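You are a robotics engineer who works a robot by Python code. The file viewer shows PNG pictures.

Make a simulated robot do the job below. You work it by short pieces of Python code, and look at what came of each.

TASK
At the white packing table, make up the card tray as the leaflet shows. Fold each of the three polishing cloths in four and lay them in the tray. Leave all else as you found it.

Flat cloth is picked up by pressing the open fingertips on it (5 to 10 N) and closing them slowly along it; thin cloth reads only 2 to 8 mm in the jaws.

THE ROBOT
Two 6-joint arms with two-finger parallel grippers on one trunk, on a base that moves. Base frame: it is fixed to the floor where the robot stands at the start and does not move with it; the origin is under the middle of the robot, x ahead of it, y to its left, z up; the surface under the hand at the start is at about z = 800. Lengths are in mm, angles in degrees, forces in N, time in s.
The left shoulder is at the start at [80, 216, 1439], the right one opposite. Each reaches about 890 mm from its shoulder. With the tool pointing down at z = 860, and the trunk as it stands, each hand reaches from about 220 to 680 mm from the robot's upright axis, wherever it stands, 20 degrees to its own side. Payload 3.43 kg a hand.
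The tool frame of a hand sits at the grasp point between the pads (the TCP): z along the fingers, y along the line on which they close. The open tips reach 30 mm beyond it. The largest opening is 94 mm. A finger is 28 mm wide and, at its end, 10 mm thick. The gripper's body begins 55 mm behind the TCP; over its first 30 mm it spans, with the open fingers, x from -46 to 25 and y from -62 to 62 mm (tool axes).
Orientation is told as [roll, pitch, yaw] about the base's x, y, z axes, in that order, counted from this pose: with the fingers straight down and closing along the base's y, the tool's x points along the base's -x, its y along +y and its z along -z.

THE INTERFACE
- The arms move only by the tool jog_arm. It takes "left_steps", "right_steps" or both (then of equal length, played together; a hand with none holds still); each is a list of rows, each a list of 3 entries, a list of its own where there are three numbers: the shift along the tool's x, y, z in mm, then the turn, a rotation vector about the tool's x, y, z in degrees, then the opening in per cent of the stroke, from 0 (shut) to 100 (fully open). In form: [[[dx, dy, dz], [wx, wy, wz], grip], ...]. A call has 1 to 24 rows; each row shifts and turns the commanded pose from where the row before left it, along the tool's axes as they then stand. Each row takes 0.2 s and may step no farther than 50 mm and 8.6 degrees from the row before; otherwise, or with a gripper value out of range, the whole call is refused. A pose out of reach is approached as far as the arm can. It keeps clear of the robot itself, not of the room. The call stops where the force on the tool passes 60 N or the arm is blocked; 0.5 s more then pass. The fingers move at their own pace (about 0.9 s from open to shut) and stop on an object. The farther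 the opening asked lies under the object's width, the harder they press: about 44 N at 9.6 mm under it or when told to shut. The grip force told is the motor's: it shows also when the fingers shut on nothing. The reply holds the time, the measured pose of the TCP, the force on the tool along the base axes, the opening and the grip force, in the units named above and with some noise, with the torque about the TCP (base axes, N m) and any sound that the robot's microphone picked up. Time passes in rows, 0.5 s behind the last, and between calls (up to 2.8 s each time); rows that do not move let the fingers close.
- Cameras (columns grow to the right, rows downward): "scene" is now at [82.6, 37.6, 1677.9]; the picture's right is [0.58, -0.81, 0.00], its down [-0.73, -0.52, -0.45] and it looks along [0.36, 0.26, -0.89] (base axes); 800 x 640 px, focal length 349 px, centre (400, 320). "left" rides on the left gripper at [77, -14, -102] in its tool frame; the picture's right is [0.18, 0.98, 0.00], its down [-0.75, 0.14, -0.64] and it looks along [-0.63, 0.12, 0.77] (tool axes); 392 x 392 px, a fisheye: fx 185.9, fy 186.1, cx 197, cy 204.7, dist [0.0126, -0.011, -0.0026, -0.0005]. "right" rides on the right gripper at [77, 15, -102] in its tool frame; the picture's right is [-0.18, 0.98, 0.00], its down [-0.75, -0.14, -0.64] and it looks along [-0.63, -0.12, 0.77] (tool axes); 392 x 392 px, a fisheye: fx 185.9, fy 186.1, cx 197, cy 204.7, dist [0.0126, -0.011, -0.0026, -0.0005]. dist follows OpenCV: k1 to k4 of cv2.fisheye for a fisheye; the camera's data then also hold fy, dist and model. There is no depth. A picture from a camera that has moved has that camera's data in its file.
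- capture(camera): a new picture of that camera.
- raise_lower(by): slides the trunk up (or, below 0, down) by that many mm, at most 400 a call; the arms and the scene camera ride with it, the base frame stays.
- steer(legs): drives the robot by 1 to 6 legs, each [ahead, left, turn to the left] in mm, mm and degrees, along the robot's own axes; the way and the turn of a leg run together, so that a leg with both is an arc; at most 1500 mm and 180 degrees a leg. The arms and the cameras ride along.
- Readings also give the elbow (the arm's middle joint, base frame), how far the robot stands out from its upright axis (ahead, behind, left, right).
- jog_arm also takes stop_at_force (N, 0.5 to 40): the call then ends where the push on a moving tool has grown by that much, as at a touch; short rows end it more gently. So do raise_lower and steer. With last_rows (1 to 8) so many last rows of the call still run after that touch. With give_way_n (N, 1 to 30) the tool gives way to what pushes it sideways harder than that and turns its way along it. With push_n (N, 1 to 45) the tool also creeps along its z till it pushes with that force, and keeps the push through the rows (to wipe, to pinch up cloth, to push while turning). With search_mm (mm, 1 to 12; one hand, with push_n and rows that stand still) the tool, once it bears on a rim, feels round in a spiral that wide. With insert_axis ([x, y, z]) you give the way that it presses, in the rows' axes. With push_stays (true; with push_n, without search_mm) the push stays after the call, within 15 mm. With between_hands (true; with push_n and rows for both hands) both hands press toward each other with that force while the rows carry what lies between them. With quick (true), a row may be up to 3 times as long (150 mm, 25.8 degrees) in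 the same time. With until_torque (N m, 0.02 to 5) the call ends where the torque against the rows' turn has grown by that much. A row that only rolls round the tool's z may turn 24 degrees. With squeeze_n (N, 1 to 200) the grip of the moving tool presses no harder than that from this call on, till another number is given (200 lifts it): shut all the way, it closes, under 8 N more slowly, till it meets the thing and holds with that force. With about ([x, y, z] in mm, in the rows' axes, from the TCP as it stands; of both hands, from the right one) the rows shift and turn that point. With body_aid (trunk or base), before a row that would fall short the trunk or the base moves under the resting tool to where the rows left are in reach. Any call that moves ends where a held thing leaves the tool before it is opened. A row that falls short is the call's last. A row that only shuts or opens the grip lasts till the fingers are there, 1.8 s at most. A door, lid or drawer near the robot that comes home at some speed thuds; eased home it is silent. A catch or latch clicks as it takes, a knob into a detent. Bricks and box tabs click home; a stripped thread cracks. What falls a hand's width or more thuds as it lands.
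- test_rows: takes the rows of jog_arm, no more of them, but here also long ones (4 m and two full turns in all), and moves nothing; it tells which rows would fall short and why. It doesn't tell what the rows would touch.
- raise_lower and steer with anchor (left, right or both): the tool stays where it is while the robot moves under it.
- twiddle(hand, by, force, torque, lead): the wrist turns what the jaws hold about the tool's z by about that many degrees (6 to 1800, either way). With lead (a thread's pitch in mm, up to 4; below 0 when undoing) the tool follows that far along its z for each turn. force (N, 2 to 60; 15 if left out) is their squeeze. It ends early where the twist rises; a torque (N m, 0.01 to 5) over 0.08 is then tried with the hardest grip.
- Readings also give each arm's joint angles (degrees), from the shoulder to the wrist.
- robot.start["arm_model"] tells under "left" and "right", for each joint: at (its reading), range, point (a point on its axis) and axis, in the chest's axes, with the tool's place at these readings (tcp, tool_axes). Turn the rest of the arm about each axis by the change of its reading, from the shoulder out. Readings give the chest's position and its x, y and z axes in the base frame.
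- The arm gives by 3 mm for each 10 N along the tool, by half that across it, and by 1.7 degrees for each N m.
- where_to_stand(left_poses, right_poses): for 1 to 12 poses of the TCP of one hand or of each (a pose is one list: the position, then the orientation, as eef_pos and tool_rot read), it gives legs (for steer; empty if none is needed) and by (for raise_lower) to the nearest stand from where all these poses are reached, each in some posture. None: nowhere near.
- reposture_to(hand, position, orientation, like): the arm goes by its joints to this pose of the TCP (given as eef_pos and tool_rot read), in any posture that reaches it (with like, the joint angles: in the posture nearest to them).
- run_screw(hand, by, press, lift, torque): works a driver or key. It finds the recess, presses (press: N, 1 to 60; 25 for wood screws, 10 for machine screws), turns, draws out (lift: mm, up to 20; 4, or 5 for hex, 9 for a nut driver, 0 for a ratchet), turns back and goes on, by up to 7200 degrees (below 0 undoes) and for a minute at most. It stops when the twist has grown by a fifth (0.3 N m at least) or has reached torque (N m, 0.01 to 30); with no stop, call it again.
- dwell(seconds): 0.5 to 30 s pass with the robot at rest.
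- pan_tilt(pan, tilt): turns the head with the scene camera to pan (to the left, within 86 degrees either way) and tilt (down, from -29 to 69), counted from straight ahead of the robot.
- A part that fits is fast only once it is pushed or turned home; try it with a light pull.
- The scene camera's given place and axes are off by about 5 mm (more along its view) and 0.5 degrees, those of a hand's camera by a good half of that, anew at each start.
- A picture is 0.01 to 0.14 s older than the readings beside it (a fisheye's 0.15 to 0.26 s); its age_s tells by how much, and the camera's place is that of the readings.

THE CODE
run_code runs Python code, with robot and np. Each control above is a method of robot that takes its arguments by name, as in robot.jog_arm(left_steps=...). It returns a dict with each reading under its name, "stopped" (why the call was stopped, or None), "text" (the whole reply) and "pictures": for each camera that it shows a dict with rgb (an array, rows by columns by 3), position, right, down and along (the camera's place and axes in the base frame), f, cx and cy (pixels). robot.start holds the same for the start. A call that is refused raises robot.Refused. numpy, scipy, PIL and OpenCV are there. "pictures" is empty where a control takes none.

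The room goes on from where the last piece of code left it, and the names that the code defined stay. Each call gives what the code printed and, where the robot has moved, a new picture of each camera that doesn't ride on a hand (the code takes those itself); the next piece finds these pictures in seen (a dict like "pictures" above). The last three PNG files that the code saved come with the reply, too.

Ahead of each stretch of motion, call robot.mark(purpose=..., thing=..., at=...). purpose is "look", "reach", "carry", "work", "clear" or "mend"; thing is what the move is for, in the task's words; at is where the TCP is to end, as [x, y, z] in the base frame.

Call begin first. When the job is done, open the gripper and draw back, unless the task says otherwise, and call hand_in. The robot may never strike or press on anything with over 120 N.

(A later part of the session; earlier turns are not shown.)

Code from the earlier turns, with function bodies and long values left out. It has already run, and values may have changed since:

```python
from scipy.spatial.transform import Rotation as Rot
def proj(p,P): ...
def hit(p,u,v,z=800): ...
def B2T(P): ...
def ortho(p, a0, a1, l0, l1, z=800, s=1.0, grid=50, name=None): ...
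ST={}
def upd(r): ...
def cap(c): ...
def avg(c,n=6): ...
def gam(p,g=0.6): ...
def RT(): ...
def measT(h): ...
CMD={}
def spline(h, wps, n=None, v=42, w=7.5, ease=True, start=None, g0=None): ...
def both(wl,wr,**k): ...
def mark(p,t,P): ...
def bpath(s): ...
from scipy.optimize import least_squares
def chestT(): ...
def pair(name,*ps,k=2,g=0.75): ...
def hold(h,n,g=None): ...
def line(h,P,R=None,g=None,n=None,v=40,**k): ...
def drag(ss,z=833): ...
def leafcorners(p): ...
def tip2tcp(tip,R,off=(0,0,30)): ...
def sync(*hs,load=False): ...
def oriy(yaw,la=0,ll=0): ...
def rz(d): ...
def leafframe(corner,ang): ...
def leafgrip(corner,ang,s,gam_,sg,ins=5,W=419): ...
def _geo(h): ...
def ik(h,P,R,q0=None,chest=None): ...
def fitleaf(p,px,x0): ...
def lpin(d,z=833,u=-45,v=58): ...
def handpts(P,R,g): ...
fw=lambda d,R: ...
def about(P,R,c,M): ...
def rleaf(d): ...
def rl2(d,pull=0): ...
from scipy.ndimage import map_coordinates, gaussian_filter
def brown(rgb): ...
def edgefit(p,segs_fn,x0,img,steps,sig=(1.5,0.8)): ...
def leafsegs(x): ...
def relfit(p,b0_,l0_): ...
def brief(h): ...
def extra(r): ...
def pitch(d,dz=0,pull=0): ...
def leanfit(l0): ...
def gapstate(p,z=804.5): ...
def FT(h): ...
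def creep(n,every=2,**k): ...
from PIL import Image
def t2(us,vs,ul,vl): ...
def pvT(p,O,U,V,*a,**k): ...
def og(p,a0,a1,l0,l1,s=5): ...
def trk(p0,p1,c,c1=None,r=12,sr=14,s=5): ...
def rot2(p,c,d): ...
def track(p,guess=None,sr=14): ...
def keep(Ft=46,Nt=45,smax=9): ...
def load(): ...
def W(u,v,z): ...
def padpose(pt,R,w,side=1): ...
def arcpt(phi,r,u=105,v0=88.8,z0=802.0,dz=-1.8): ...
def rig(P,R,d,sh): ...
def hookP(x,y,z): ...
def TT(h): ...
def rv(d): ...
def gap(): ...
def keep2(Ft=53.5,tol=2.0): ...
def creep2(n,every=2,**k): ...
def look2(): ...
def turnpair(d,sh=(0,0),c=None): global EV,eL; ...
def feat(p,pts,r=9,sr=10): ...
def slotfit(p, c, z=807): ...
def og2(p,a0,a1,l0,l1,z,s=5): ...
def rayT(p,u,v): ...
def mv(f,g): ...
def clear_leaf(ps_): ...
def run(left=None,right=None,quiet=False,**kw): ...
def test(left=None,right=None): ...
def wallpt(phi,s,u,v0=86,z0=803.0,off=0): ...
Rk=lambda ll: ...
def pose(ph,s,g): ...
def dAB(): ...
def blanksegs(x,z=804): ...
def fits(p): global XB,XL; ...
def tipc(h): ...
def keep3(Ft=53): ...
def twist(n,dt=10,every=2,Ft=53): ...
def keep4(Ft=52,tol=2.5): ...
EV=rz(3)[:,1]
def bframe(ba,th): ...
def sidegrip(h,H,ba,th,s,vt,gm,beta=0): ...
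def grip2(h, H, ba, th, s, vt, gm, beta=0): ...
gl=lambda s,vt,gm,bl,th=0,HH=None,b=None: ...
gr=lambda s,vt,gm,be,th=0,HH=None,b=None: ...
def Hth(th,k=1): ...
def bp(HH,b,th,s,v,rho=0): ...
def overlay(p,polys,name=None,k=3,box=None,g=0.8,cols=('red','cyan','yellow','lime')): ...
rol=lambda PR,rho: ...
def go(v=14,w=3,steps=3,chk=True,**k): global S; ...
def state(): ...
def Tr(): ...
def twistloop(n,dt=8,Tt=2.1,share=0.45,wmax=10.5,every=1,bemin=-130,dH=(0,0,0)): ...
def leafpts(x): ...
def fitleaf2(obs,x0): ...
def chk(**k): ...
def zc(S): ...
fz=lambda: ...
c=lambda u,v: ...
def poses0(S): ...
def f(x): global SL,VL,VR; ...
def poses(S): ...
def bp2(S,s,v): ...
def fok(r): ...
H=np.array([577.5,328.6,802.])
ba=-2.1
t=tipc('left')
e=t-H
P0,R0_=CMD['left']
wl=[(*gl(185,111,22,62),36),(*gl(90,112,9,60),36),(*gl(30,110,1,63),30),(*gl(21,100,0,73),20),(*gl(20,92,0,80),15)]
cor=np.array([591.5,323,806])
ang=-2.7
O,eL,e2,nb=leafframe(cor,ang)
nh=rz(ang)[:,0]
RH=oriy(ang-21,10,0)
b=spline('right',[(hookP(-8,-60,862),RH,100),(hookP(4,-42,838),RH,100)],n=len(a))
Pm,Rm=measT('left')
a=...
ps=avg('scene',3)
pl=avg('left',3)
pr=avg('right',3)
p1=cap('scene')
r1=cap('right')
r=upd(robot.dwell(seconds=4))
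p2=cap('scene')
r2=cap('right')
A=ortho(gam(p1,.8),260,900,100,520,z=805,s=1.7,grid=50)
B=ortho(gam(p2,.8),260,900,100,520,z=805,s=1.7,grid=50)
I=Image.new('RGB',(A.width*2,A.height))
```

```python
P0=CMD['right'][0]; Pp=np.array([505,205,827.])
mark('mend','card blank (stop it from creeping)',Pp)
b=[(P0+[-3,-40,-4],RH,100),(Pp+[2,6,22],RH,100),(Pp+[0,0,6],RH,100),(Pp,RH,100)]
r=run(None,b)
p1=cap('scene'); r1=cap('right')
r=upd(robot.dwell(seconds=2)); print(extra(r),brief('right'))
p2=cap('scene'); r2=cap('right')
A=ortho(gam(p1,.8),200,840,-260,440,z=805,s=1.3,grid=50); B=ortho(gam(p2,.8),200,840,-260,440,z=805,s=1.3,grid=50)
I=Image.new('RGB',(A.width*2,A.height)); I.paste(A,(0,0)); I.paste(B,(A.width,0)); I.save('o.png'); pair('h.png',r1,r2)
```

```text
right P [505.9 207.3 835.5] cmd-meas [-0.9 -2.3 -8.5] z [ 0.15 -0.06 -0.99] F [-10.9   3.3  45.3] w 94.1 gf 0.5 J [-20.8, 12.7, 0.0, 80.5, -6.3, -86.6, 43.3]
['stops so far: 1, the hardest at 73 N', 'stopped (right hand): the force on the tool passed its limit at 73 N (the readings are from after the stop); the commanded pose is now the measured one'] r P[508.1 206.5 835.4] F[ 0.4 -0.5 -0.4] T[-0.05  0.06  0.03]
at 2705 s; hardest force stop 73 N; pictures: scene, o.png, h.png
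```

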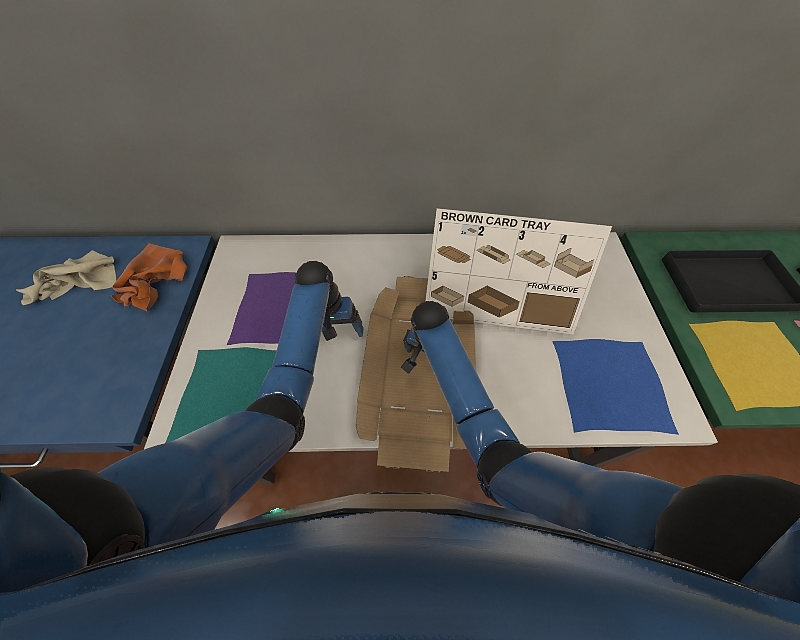

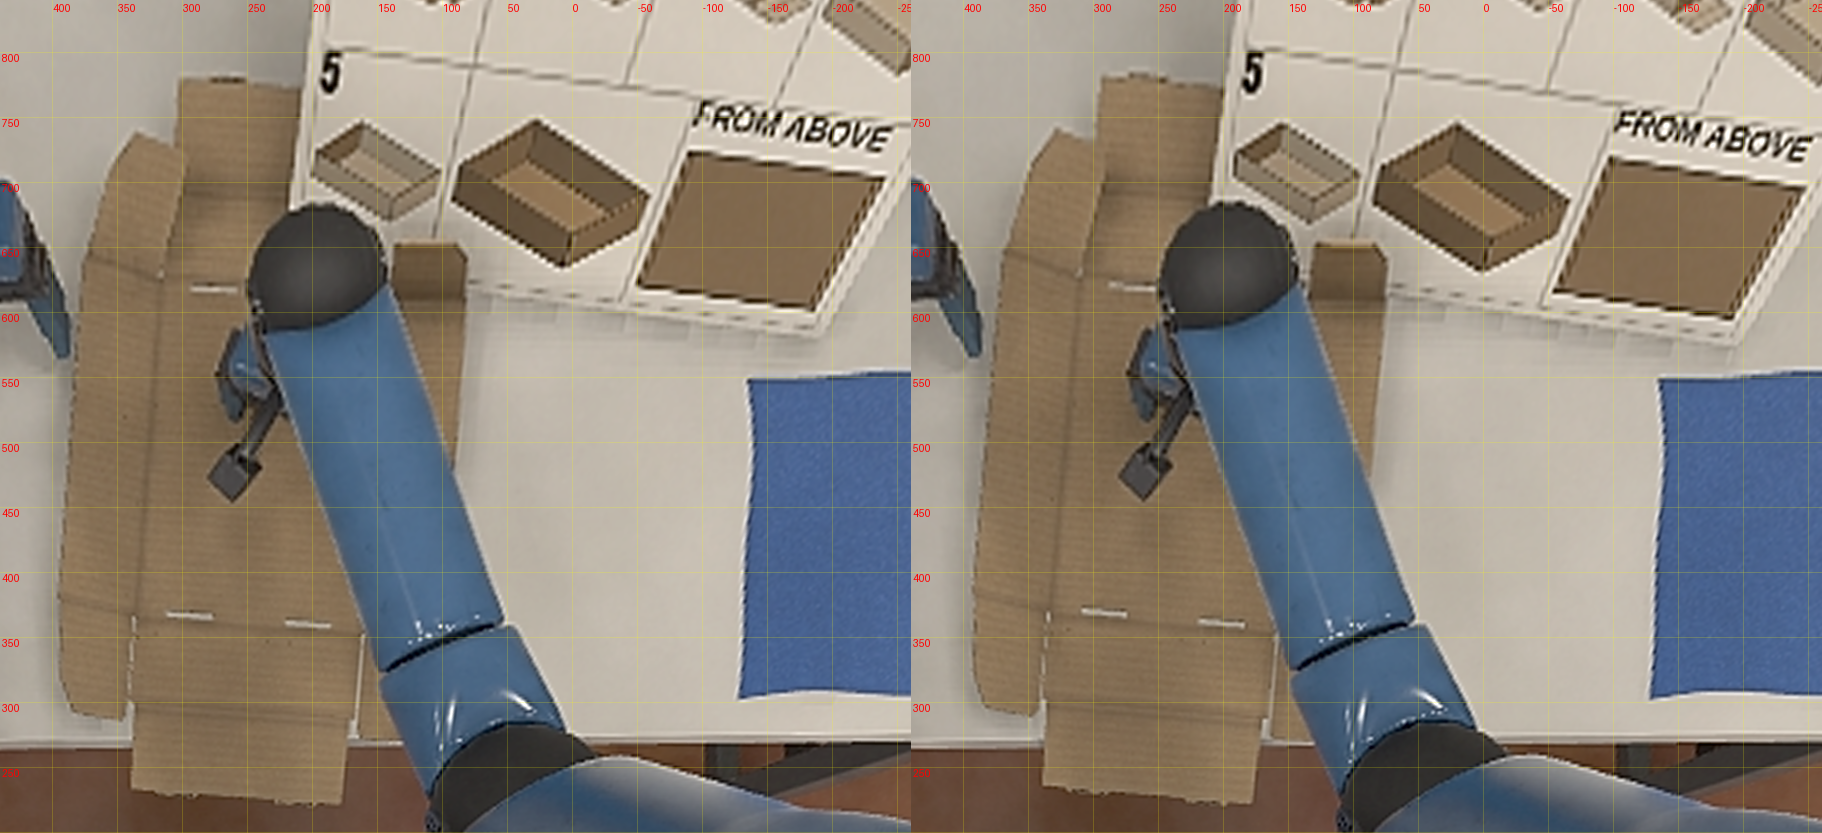

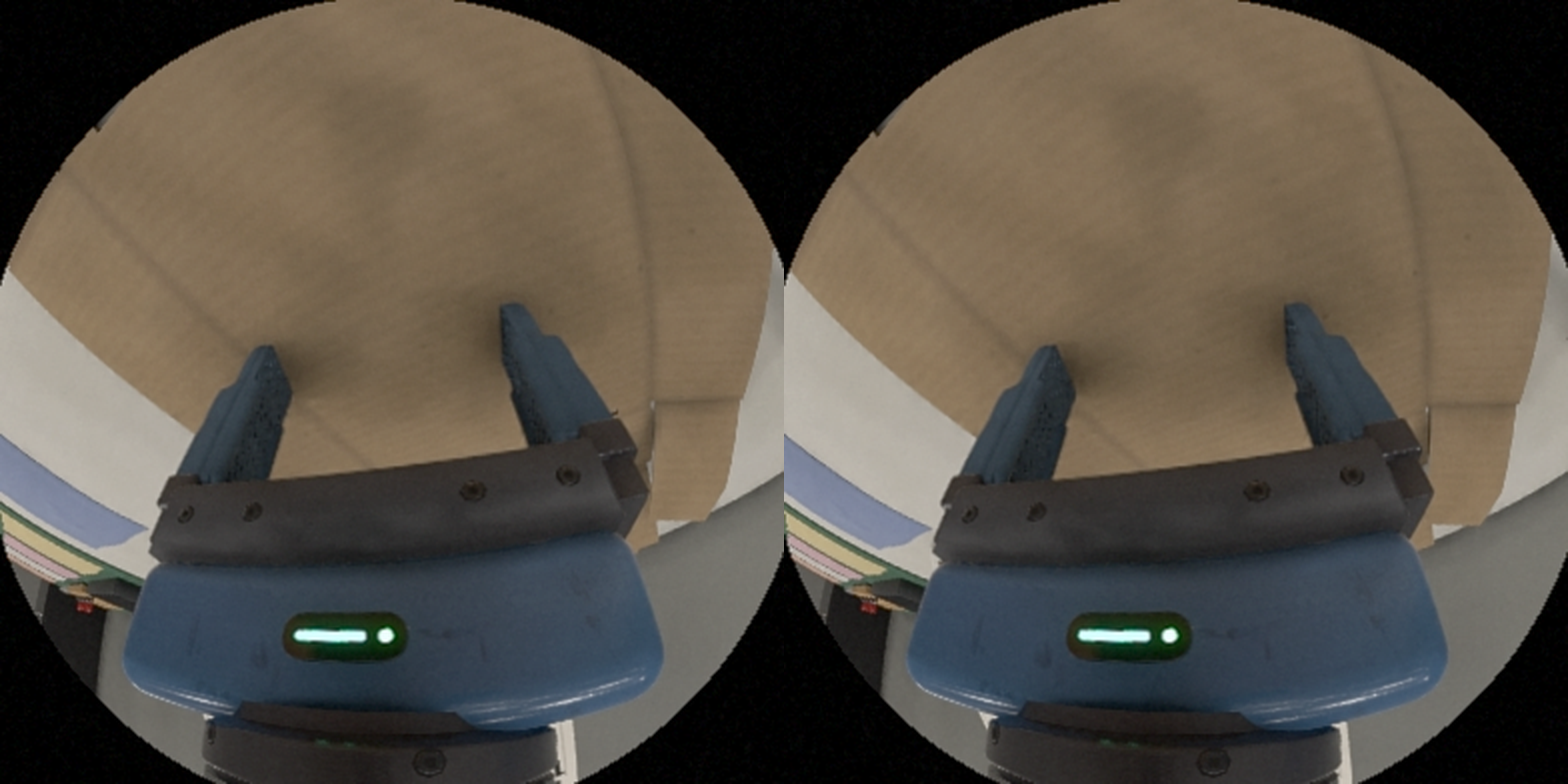

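```python
CMD['right']=measT('right'); P0,Rp=CMD['right']
Pp=P0+[0,0,-3.0]
mark('mend','card blank and leaflet (slide them away from the blue cloth)',Pp+[5,80,0])
b=[(Pp,Rp,100)]*2+line('right',Pp+[5,80,0],rz(3)@Rp,100,v=16,start=(Pp,Rp))
Pl,Rl=CMD['left']; a=line('left',Pl+[-10,75,25],Rl,100,n=len(b))
r=run(a,b)
p1=cap('scene'); r1=cap('right'); l1=cap('left')
for i in range(2):
    r=upd(robot.dwell(seconds=1.5)); print(extra(r),brief('right'))
    if r['stopped']: sync('right')
p2=cap('scene'); l2=cap('left')
A=ortho(gam(p1,.8),200,840,-200,500,z=805,s=1.3,grid=50); B=ortho(gam(p2,.8),200,840,-200,500,z=805,s=1.3,grid=50)
I=Image.new('RGB',(A.width*2,A.height)); I.paste(A,(0,0)); I.paste(B,(A.width,0)); I.save('o.png'); pair('h.png',l1,l2)
```

```text
>> None ['stops so far: 1, the hardest at 73 N']
left P [553.  506.2 885.6] cmd-meas [ 0.5 -1.7  2.6] z [-0.01 -0.17 -0.99] F [0.8 1.8 0.1] w 93.8 gf 0.1 J [5.3, 20.9, 0.0, 77.8, 9.7, -99.9, -4.9]
right P [511.4 287.1 835.4] cmd-meas [ 1.7 -0.6 -3. ] z [ 0.14 -0.06 -0.99] F [ 1.  -1.1  1.4] w 93.8 gf 0.0 J [-29.7, 19.4, 0.0, 71.1, -6.9, -85.2, 49.5]
['stops so far: 1, the hardest at 73 N'] r P[511.8 287.  835.1] F[ 0.2 -2.1  0.6] T[ 0.17 -0.02  0.07]
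['stops so far: 1, the hardest at 73 N'] r P[511.5 287.1 835.2] F[ 0.6 -1.8  0.8] T[0.19 0.04 0.01]
at 2715 s; pictures: scene, o.png, h.png
```

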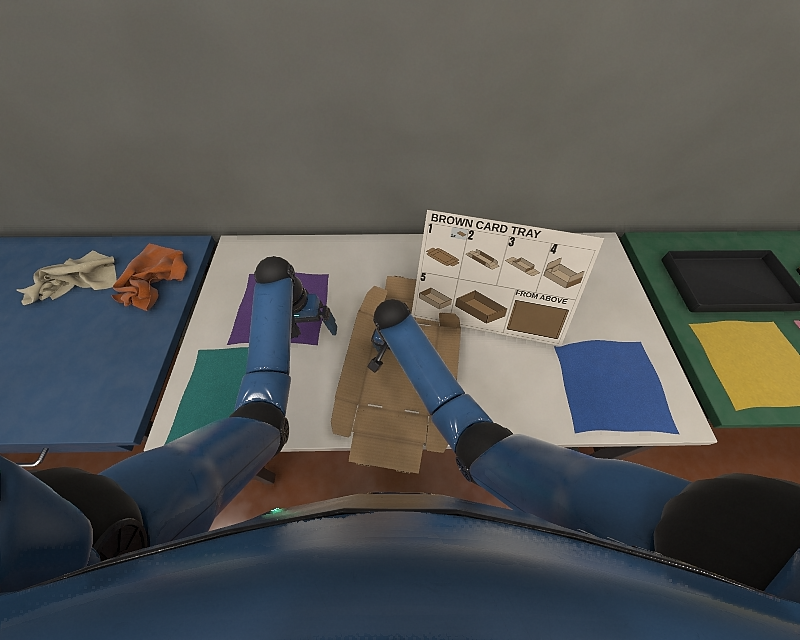

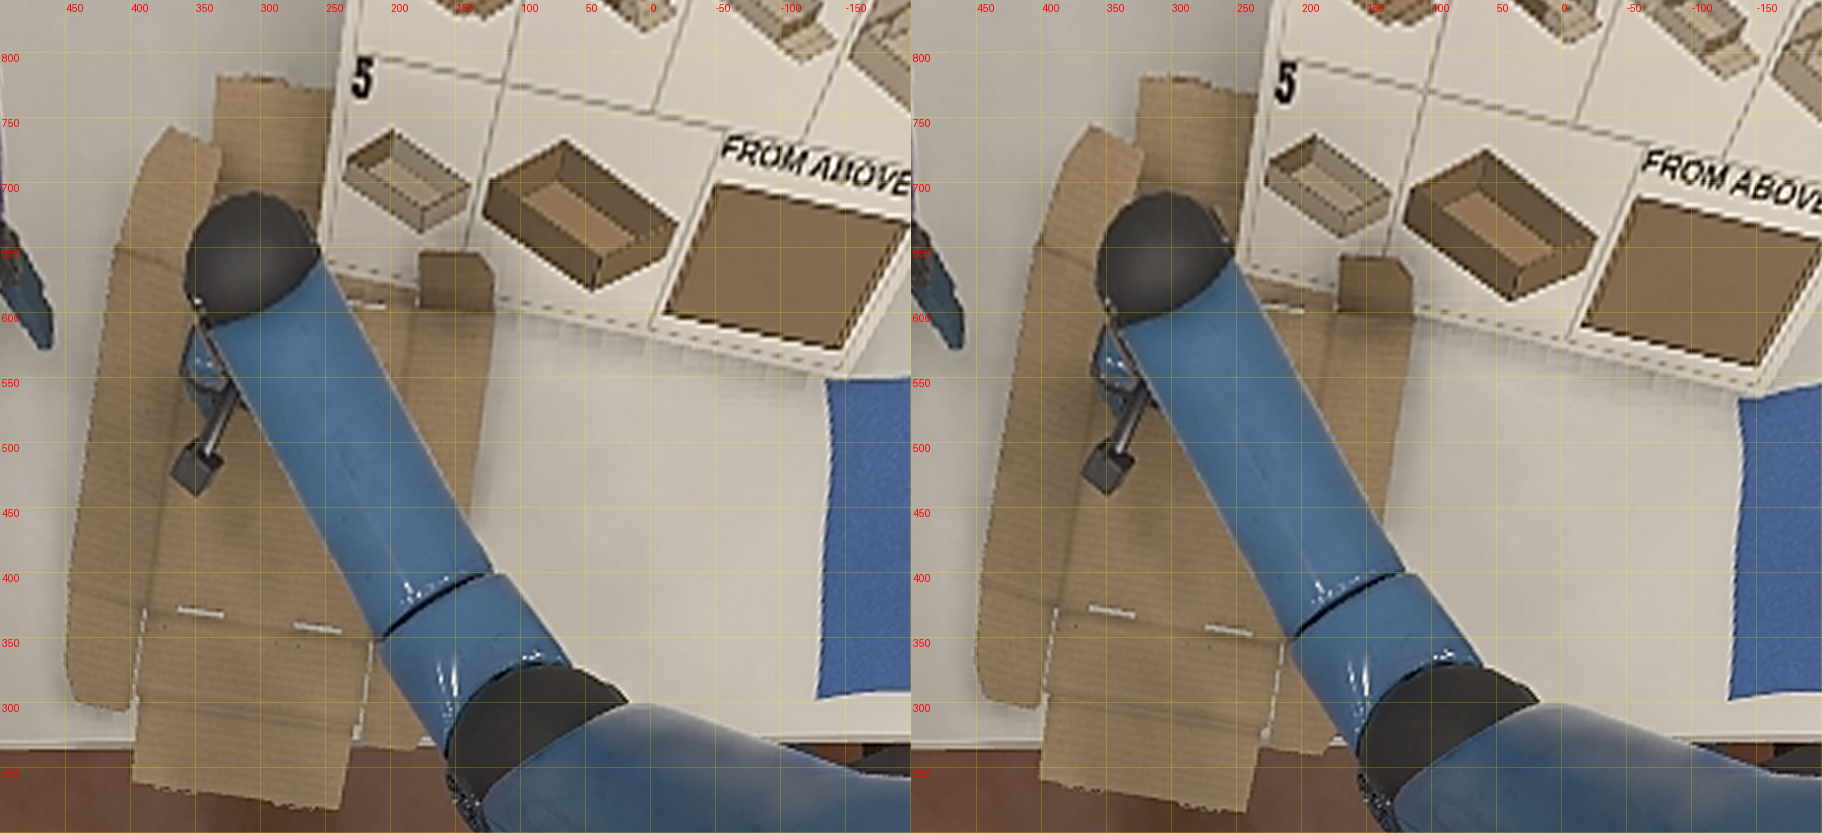

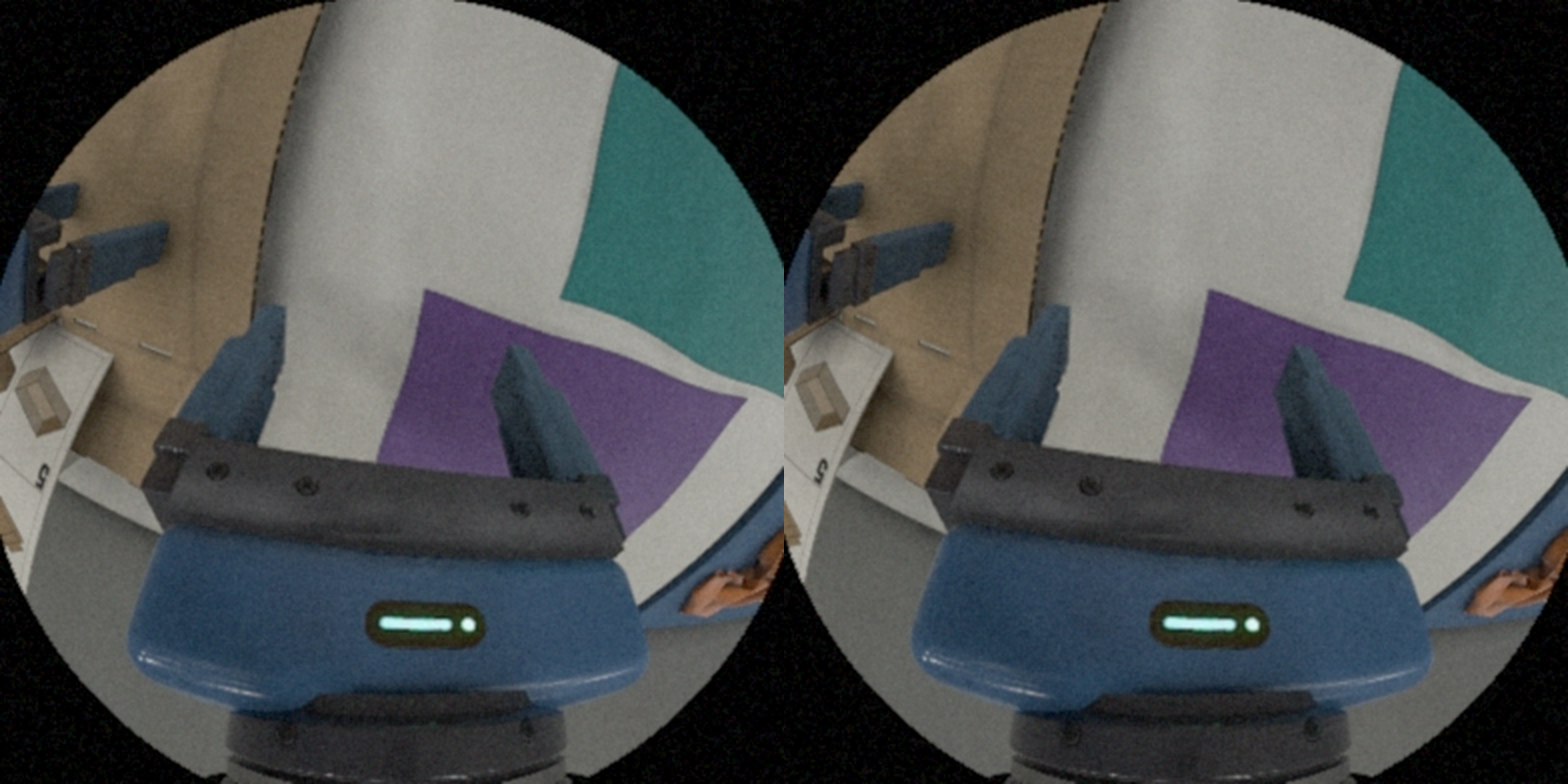

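```python
_extra0=extra
def extra(r): return [l for l in _extra0(r) if not l.startswith('stops so far')]
CMD['right']=measT('right'); P0,Rp=CMD['right']
Pp=P0+[0,0,-1.5]
mark('mend','card blank and leaflet (turn them away from the blue cloth)',Pp+[0,30,0])
b=[(Pp,Rp,100)]*4+line('right',Pp+[0,30,0],rz(10)@Rp,100,n=10,start=(Pp,Rp))
r=run(None,b,push_n=18,push_stays=True)
p1=cap('scene'); l1=cap('left')
for i in range(2):
    r=upd(robot.dwell(seconds=1.5)); print(extra(r),brief('right'))
p2=cap('scene'); l2=cap('left')
A=ortho(gam(p1,.8),200,840,-200,500,z=805,s=1.3,grid=50); B=ortho(gam(p2,.8),200,840,-200,500,z=805,s=1.3,grid=50)
I=Image.new('RGB',(A.width*2,A.height)); I.paste(A,(0,0)); I.paste(B,(A.width,0)); I.save('o.png'); pair('h.png',l1,l2)
```

```text
right P [513.1 317.9 835.2] cmd-meas [  1.9  -0.2 -11.8] z [ 0.15 -0.03 -0.99] F [-6.9  0.  39.3] w 93.4 gf 0.1 J [-32.2, 21.9, 0.0, 67.1, -6.1, -82.8, 42.3]
[] r P[512.6 318.3 835.2] F[ 0.1 -2.2 10.4] T[ 0.37 -0.01  0.07]
[] r P[512.1 317.3 835.5] F[-0.2 -1.8  8.1] T[-0.04  0.09  0.04]
at 2725 s; pictures: scene, o.png, h.png
```

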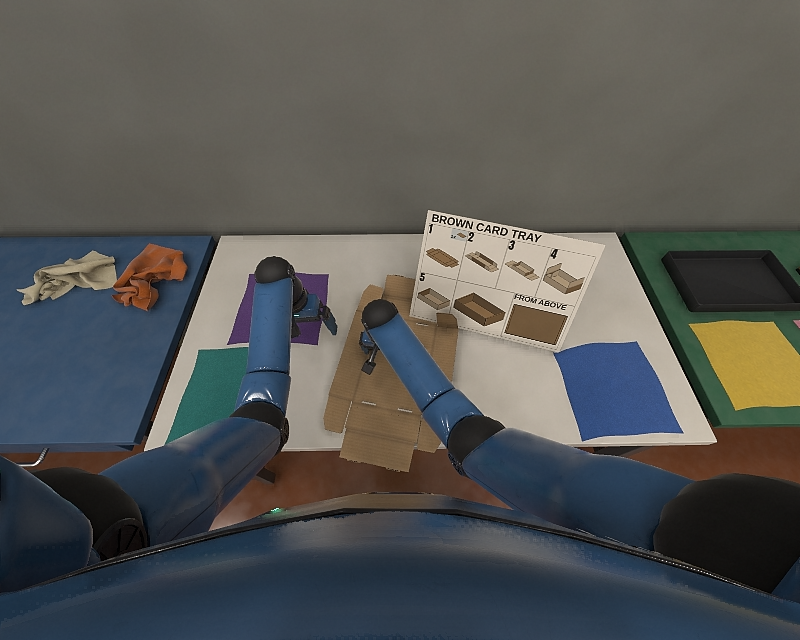

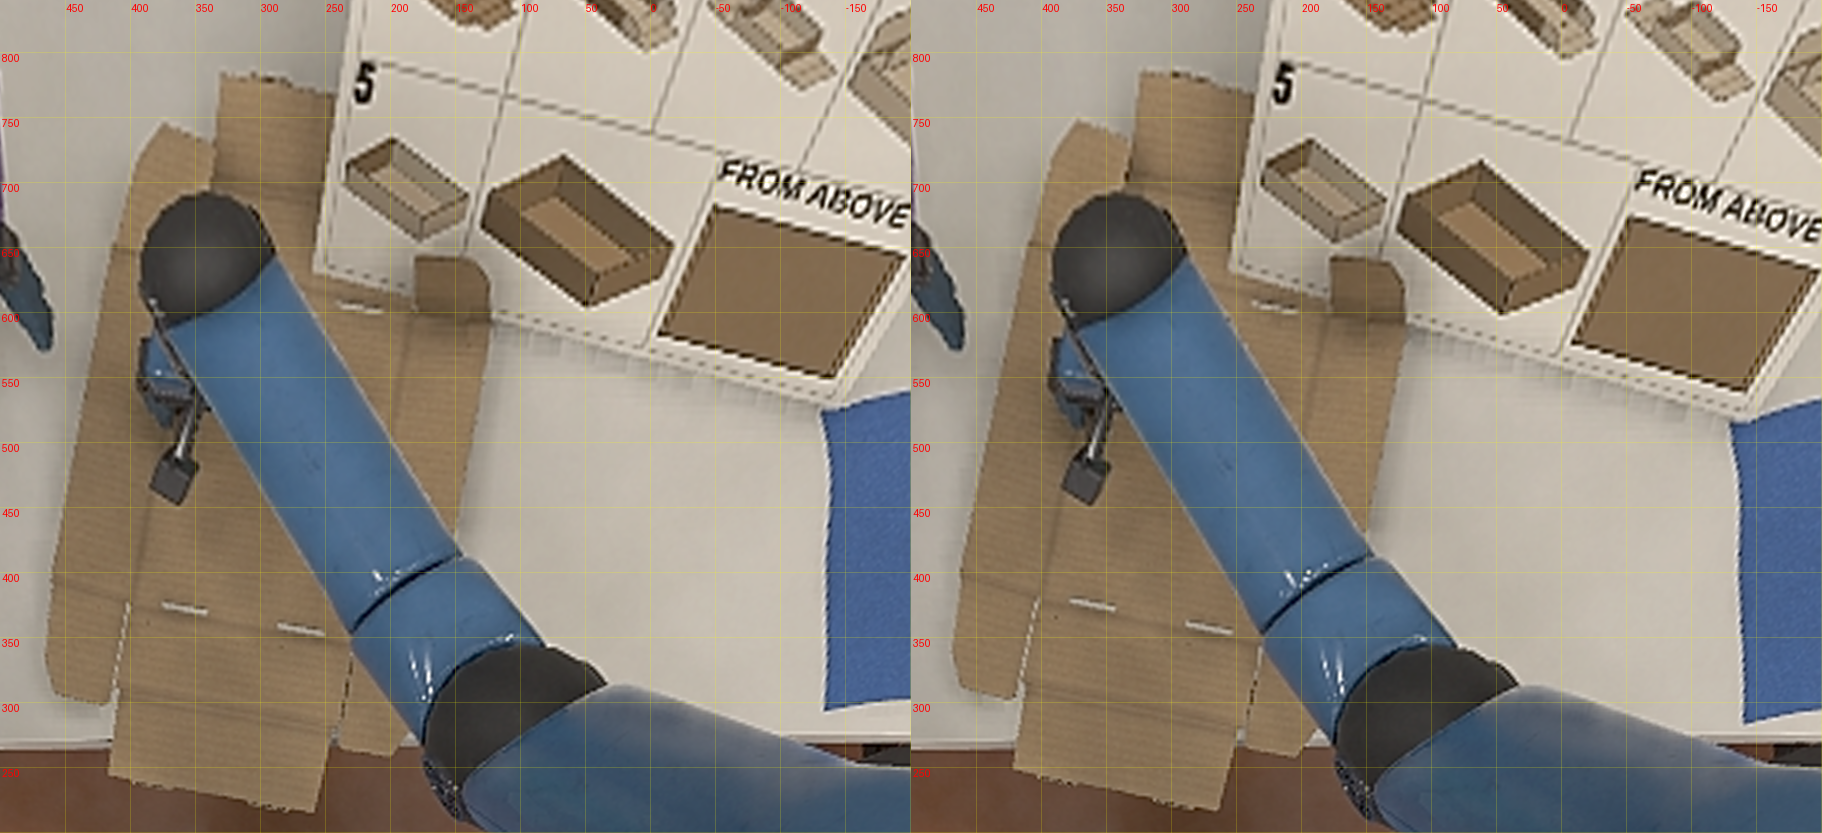

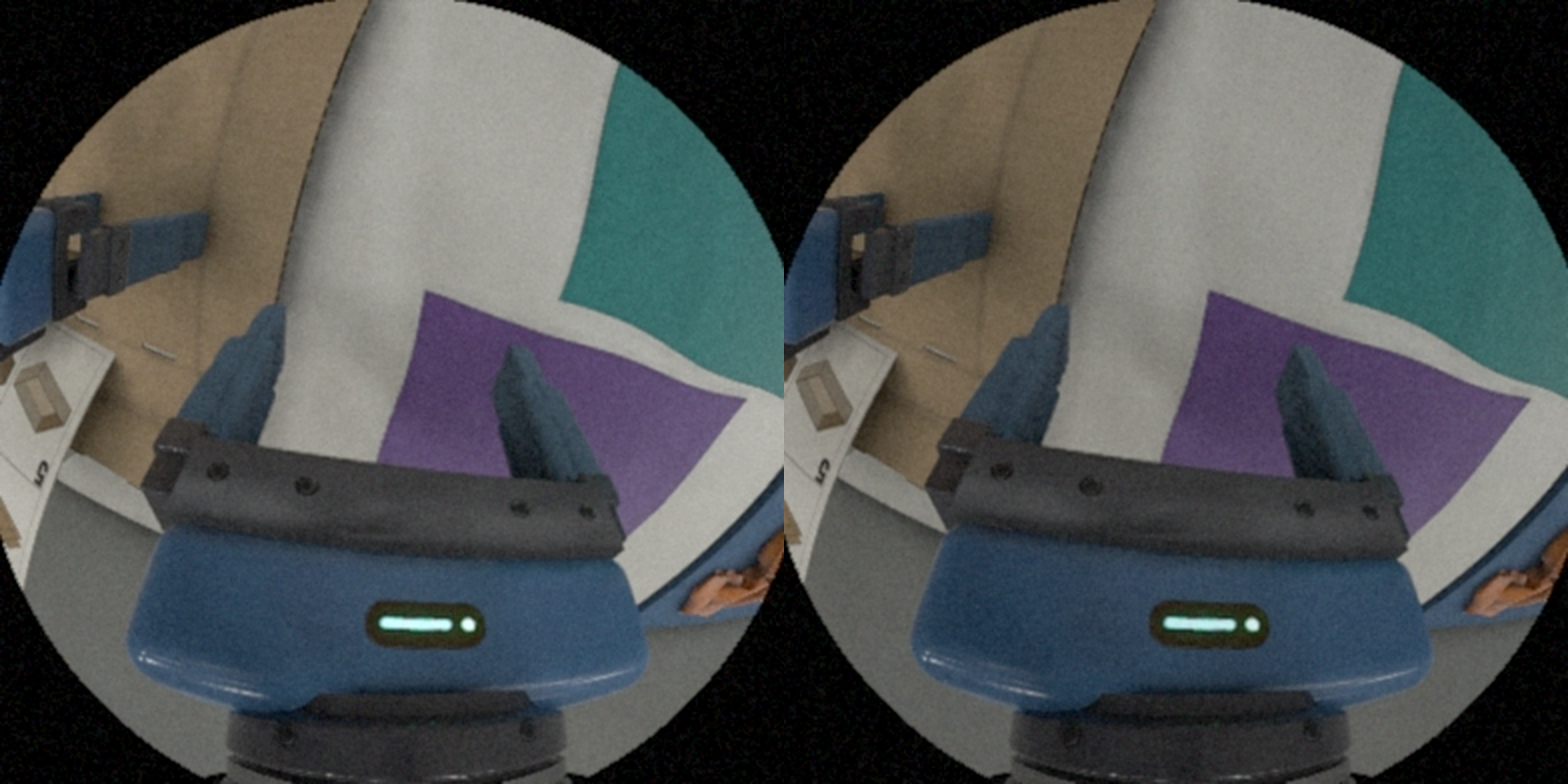

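```python
def leaffit(x0):
    p=cap('scene'); g=p['rgb'].astype(float).mean(-1)/255
    x=edgefit(p,leafsegs,x0,g,np.array([3,3,0.6,0.5]),sig=(3,1.5,0.8))
    ok=np.linalg.norm(x[:2]-x0[:2])<30 and abs(x[2]-x0[2])<5 and abs(x[3]-31)<3
    print('leaf',x.round(1),ok,ST['time_s']); return (x if ok else np.array(x0,float)),p
def frames(x,psi=3.5,cu=13.4,cv=-7):
    global O,eL,nh,H,ba,EU,EV
    O=np.array([x[0],x[1],0.]); nh=rz(x[2])[:,0]; eL=rz(x[2])[:,1]; ba=x[2]+psi; EU=rz(ba)[:,0]; EV=rz(ba)[:,1]; H=O-cu*EU-cv*EV
Zv=np.array([0,0,1.])
def Lh(v,z,u=27): R=oriy(ba,20,0); return padpose(H+EU*u+EV*v+Zv*z,R,94,-1),R,100
def Rh(x,z,ll,y=10): R=oriy(ba,20,ll); return tip2tcp(O+eL*x+nh*y+Zv*z,R),R,0
XL,p0=leaffit(np.array([630,250,-17,31.]))
xp=XL+[-8,-8,0,0]; frames(xp)
CMD['right']=(measT('right')[0]+[0,0,-2],measT('right')[1])
wl=[(CMD['left'][0]+[35,-25,28],CMD['left'][1],100),Lh(69,880,20),Lh(69,845),Lh(69,813.5)]
wr=[(CMD['right'][0]+[8,-22,22],CMD['right'][1],60),Rh(-25,870,10,-25),Rh(-18,872,12,0)]
for h,w in(('left',wl),('right',wr)): print(h,[(q[0].round(),round(ik(h,q[0],q[1])[1],1)) for q in w[1:]])
a,b=both(wl,wr,v=40)
a2=spline('left',[Lh(112,813.5)],start=a[-1][:2],g0=100,v=14); P_,R_,g_=Rh(7,872,12,0); b2=spline('right',[(P_,R_,0)],start=b[-1][:2],g0=0,n=len(a2))
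mark('mend','card blank (hook its far left ear)',a2[-1][0])
r=run(a+a2,b+b2)
if not r['stopped']:
    XL,p1=leaffit(xp+[*(EV[:2]*22),0,0]); frames(XL+[-2,0,0,0])
    pr=cap('right'); pl=cap('left'); pair('h.png',pl,pr)
    print(Rh(24,815,12)[0].round(),ik('right',*Rh(24,815,12)[:2]))
```

```text
leaf [650.8 248.1 -17.5  22.7] False 2723.7
left [(array([647., 362., 908.]), np.float64(0.0)), (array([654., 361., 873.]), np.float64(0.0)), (array([654., 361., 842.]), np.float64(0.0))]
right [(array([580., 223., 898.]), np.float64(0.0)), (array([605., 221., 900.]), np.float64(0.0))]
>> stopped in row 2 (right hand): the force on the tool passed its limit at 74 N (the readings are from after the stop); the commanded pose is now the measured one ['stopped in row 2 (right hand): the force on the tool passed its limit at 74 N (the readings are from after the stop); the commanded pose is now the measured one']
left P [554.1 505.8 885.8] cmd-meas [0. 0. 0.] z [-0.01 -0.17 -0.99] F [2.  2.1 1.6] w 93.8 gf 0.0 J [5.3, 20.9, 0.0, 77.9, 9.7, -99.9, -4.9]
right P [513.9 317.6 835.1] cmd-meas [0. 0. 0.] z [ 0.14 -0.03 -0.99] F [ 0.8 -0.2  3. ] w 56.3 gf 0.2 J [-32.1, 22.0, 0.0, 67.3, -5.8, -83.3, 42.0]
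at 2729 s; hardest force stop 74 N; pictures: scene
```

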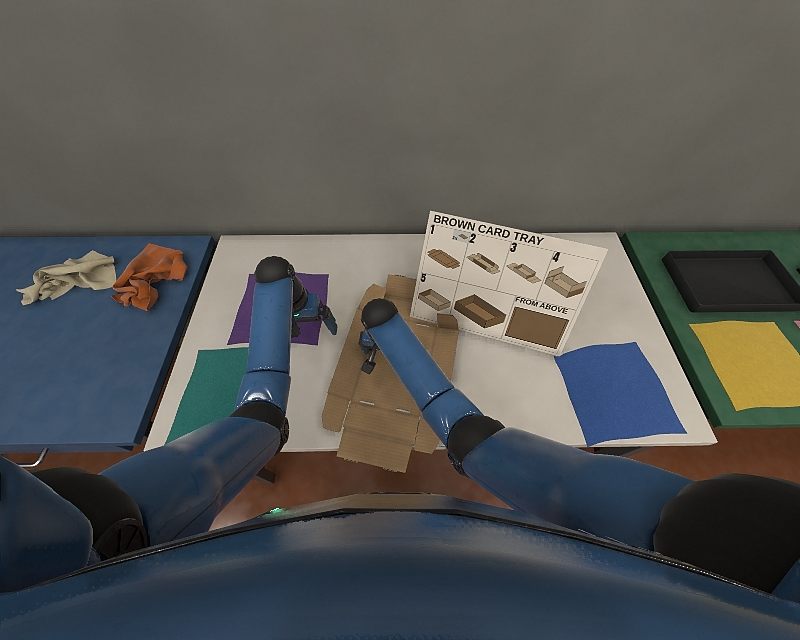

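```python
pref=seen['scene']
def lq(x,U,V):
    R=Rot.from_euler('xyz',[0,31,x[2]],degrees=True).as_matrix()
    return (np.array([x[0],x[1],804.])+np.stack([0*U,-U,V],-1)@R.T)@RT().T
cs=np.array([(411,318),(558,356),(607,247),(429.5,210.5)])
s=least_squares(lambda x:(proj(pref,lq(x,np.array([0,420,420,0.]),np.array([0,0,297,297.])))+0.5-cs).ravel(),[630,250,-17]); XREF=s.x; print(XREF.round(1),s.fun.round(1))
UU,VV=np.meshgrid(np.linspace(90,425,70),np.linspace(100,303,45))
def samp(p,x,G): uv=proj(p,lq(x,UU,VV)); return map_coordinates(G,[uv[...,1],uv[...,0]],order=1)
GREF={sg:samp(pref,XREF,gaussian_filter(pref['rgb'].astype(float).mean(-1),sg)) for sg in(6,3,1)}
def track(x0,p=None):
    p=p or cap('scene'); g=p['rgb'].astype(float).mean(-1); x=np.array(x0,float)
    for sg in(6,3,1):
        G=gaussian_filter(g,sg); T=GREF[sg]; T=(T-T.mean())/T.std()
        def f(y): v=samp(p,y,G); return ((v-v.mean())/v.std()-T).ravel()
        s=least_squares(f,x,x_scale=[3,3,0.6],diff_step=None,loss='soft_l1',f_scale=0.5); x=s.x
    print('leaf',x.round(1),'rms',np.sqrt(np.mean(s.fun**2)).round(2)); return x,p
XL,p0=track(XREF+[-5,-5,-1])
xp=XL+[-13,-13,0,0][:3]; frames(xp)
up=(CMD['right'][0]+[0,0,14],CMD['right'][1],60)
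wl=[(CMD['left'][0]+[35,-25,28],CMD['left'][1],100),Lh(69,880,20),Lh(69,845),Lh(69,813.5)]
wr=[(CMD['right'][0]+[15,-32,34],CMD['right'][1],20),Rh(-25,870,10,-25),Rh(-18,872,12,0)]
n=max(len(spline('left',wl,v=40)),len(spline('right',wr,v=40))+1)
a=spline('left',wl,n=n); b=[up]+spline('right',wr,n=n-1,start=up[:2])
a2=spline('left',[Lh(112,813.5)],start=a[-1][:2],g0=100,v=14); b2=spline('right',[Rh(7,872,12,0)],start=b[-1][:2],g0=0,n=len(a2))
mark('mend','card blank (hook its far left ear)',a2[-1][0])
r=run(a+a2,b+b2)
XL,p1=track(xp+[*(EV[:2]*22),0]); pr=cap('right'); pl=cap('left'); pair('h.png',pl,pr)
```

```text
[632.1 255.6 -17.4] [-1.5 -1.4  1.8 -0.8  0.1  0.9 -0.4  0.8]
leaf [627.6 253.4 -19. ] rms 0.16
left P [661.  399.4 841.4] cmd-meas [1.2 0.1 0.3] z [ 0.33 -0.09 -0.94] F [1.5 0.7 1.7] w 93.8 gf 0.4 J [-8.5, 30.4, 0.0, 53.0, 2.5, -63.6, -7.0]
right P [601.2 243.6 901.7] cmd-meas [ 4.3  0.3 -2.2] z [ 0.39  0.1  -0.91] F [-0.1 -2.  -1.5] w 0.0 gf 32.0 J [-19.3, 19.7, 0.0, 79.9, -1.6, -75.8, 34.2]
leaf [633.9 270.7 -20.7] rms 0.43
at 2739 s; pictures: scene, h.png
```

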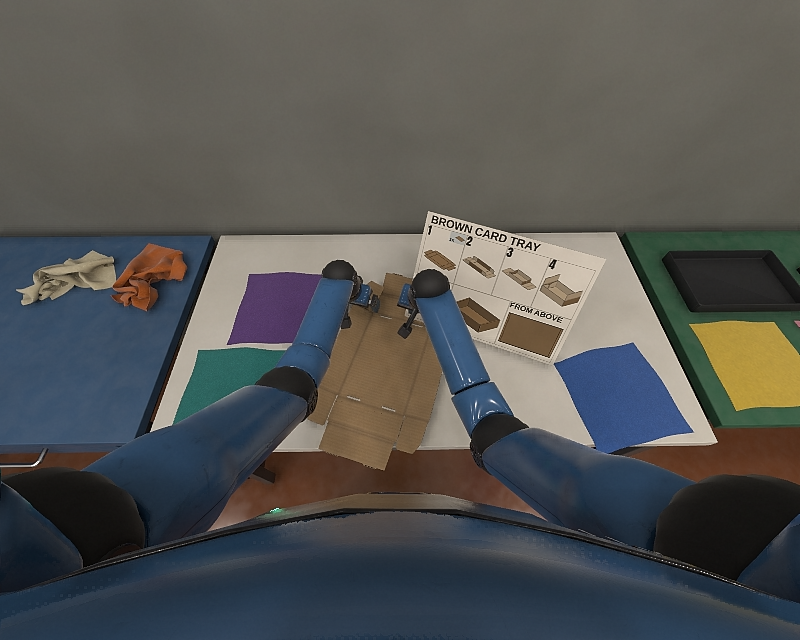

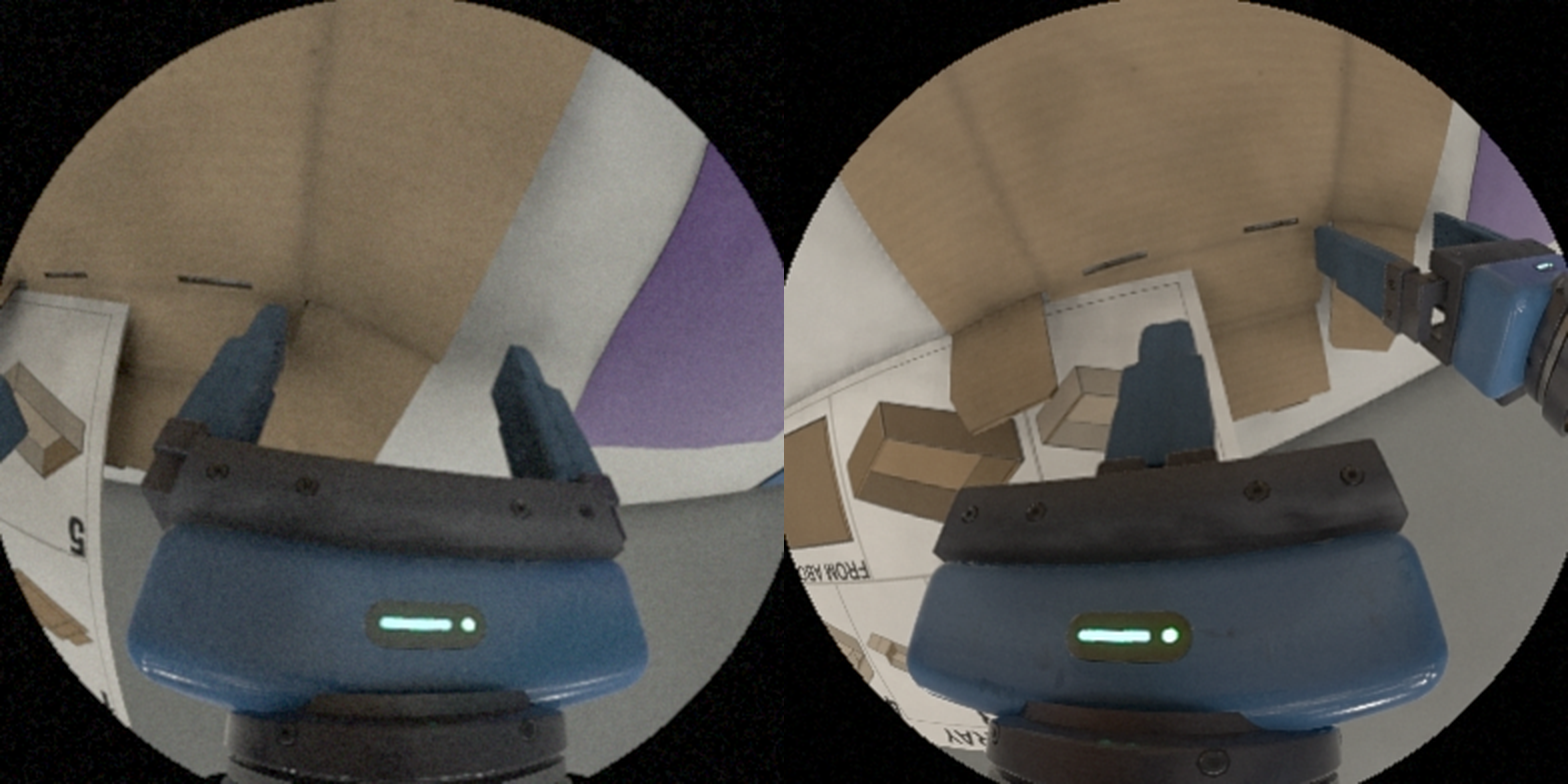

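```python
CMD['right']=measT('right')
XL,p0=track(XL+[-2,0,-0.5]); frames(XL+[-2,0,-0.3])
hk=measT('left')[0]+measT('left')[1]@np.array([0,-47,30]); print('left hook u,v',((hk-H)@EU).round(1),((hk-H)@EV).round(1))
b=spline('right',[Rh(21,850,12,6),Rh(23,816,12)],v=30)
b+=spline('right',[Rh(12,815,8),Rh(3,815,5)],start=b[-1][:2],g0=0,v=7)
mark('mend','leaflet (push it off the blank, lengthwise)',Rh(-70,815,0)[0])
r=run(None,b); print(brief('left'))
XL,p1=track(XL); 
for i in range(3):
    r=upd(robot.dwell(seconds=1)); print(extra(r),brief('left'),brief('right'))
    if r['stopped']: sync(); break
XL,p1=track(XL); pr=cap('right'); pl=cap('left'); pair('h.png',pl,pr)
```

```text
leaf [633.1 270.9 -23. ] rms 0.45
left hook u,v 11.9 77.9
right P [630.7 270.8 843.4] cmd-meas [ 0.3  0.  -0.3] z [ 0.35 -0.03 -0.94] F [-0.6 -2.2 -2.6] w 0.0 gf 32.0 J [-23.6, 31.7, 0.0, 51.1, -10.6, -65.0, 45.7]
l P[661.4 399.4 842.4] F[-0.5  2.6  2. ] T[-0.12 -0.15 -0.07]
leaf [624.8 265.4 -23.4] rms 0.27
[] l P[661.1 399.3 842.1] F[0.2 2.2 2.2] T[-0.26 -0.17 -0.17] r P[631.2 270.6 843.1] F[-0.7 -2.2 -2.4] T[ 0.19 -0.23  0.18]
[] l P[661.2 399.4 842.2] F[2.  2.2 2.1] T[-0.19  0.06 -0.1 ] r P[631.2 270.6 843.1] F[-0.7 -2.1 -2.4] T[ 0.19 -0.24  0.17]
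[] l P[661.2 399.3 842.2] F[1.1 2.3 0.8] T[-0.26  0.05 -0.16] r P[631.2 270.6 843.1] F[-0.7 -2.2 -2.4] T[ 0.17 -0.24  0.19]
leaf [598.9 247.9 -21. ] rms 0.31
at 2751 s; pictures: scene, h.png
```

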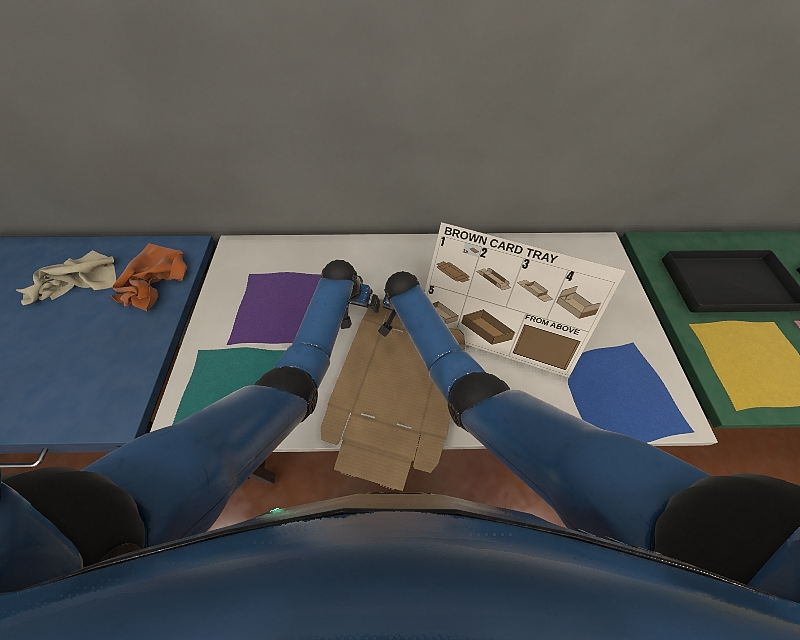

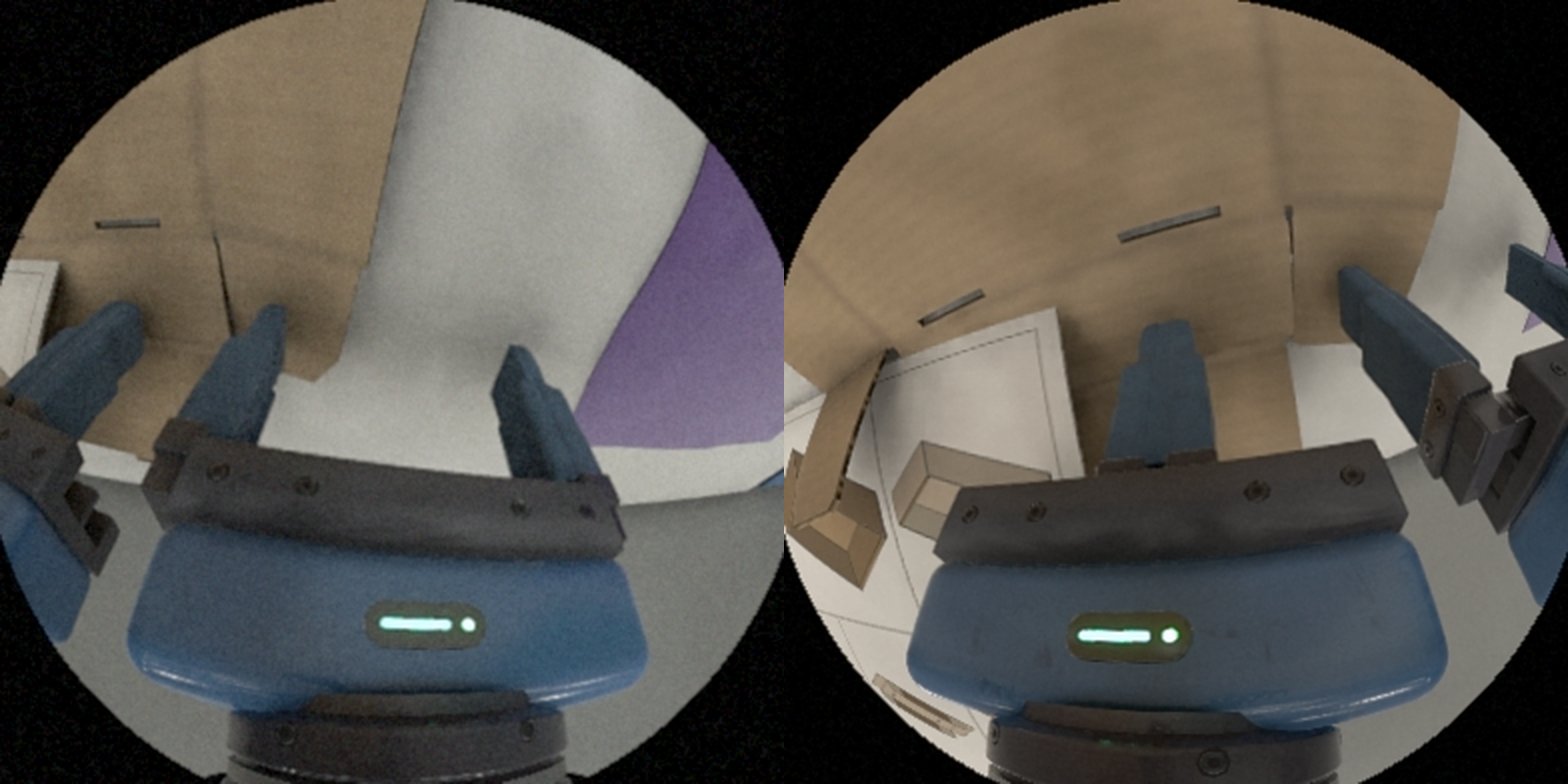

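```python
nsl=np.mean([B2T(hit(p1,u-.5,v-.5,803))[:2] for u,v in((368,416),(404,426))],0); dv=XL[:2]-nsl
PSI=np.degrees(np.arctan2(dv[1],dv[0]))+np.degrees(np.arctan2(7,273))-XL[2]; print('psi',PSI.round(1),np.linalg.norm(dv).round(1))
PSI=float(np.clip(PSI,0,9))
sync('left','right')
XA,pA=track(XL+[-18,-14,1]); tA=pA.get('time_s',None)
def Lg(z,u=40,g=100,v=117): R=oriy(ba,12,0); return tip2tcp(H+EU*u+EV*v+Zv*z,R),R,g
frames(XA+[-14,-11,0],PSI)
a,b=both([(CMD['left'][0]+[-2,0,30],CMD['left'][1],100),Lg(856)],[(CMD['right'][0]+[-8,0,40],CMD['right'][1],0),Rh(-28,874,10,-6)],v=44)
mark('mend','card blank (grip its far left ear)',Lg(812)[0])
t0=ST['time_s']; r=run(a,b,quiet=True); n1=len(a)
XB_,pB=track(XA+[-14,-11,0]); vel=(XB_-XA)/(n1*0.2+1.2); print('vel',vel.round(1))
frames(XB_+vel*1.6,PSI)
a=spline('left',[Lg(812)],n=3,ease=False); a=a[:2]+[(a[2][0],a[2][1],40)]+[(a[2][0],a[2][1],40)]*3
frames(XB_+vel*2.2,PSI); b=spline('right',[Rh(-28,874,10,-6)],n=len(a))
r=run(a,b)
XL,p1=track(XB_+vel*2); pr=cap('right'); pl=cap('left'); pair('h.png',pl,pr)
r=upd(robot.dwell(seconds=1.5)); print(extra(r),brief('left')); XL,p1=track(XL)
```

```text
psi 7.6 274.5
leaf [585.5 224.5 -20. ] rms 0.34
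leaf [577.  217.3 -19.8] rms 0.66
vel [-3.6 -3.   0.1]
>> stopped in row 6 (left hand): the held thing left the tool; the commanded pose is now the measured one ['stopped in row 6 (left hand): the held thing left the tool; the commanded pose is now the measured one']
left P [618.8 330.3 844.9] cmd-meas [0. 0. 0.] z [ 0.21 -0.05 -0.98] F [2.1 3.  1.5] w 38.1 gf 0.6 J [-17.2, 30.0, 0.0, 55.6, -1.0, -73.3, 5.0]
right P [542.5 184.  901.6] cmd-meas [0. 0. 0.] z [ 0.37  0.1  -0.92] F [ 0.  -2.  -1.2] w 0.0 gf 31.8 J [-14.0, 8.7, 0.0, 95.6, 0.4, -81.8, 25.9]
leaf [585.8 208.6 -13.3] rms 0.55
[] l P[618.5 329.6 843.8] F[0.7 1.2 2.9] T[-0.2  -0.2  -0.13]
leaf [576.8 203.5 -12.7] rms 0.56
at 2763 s; pictures: scene, h.png
```

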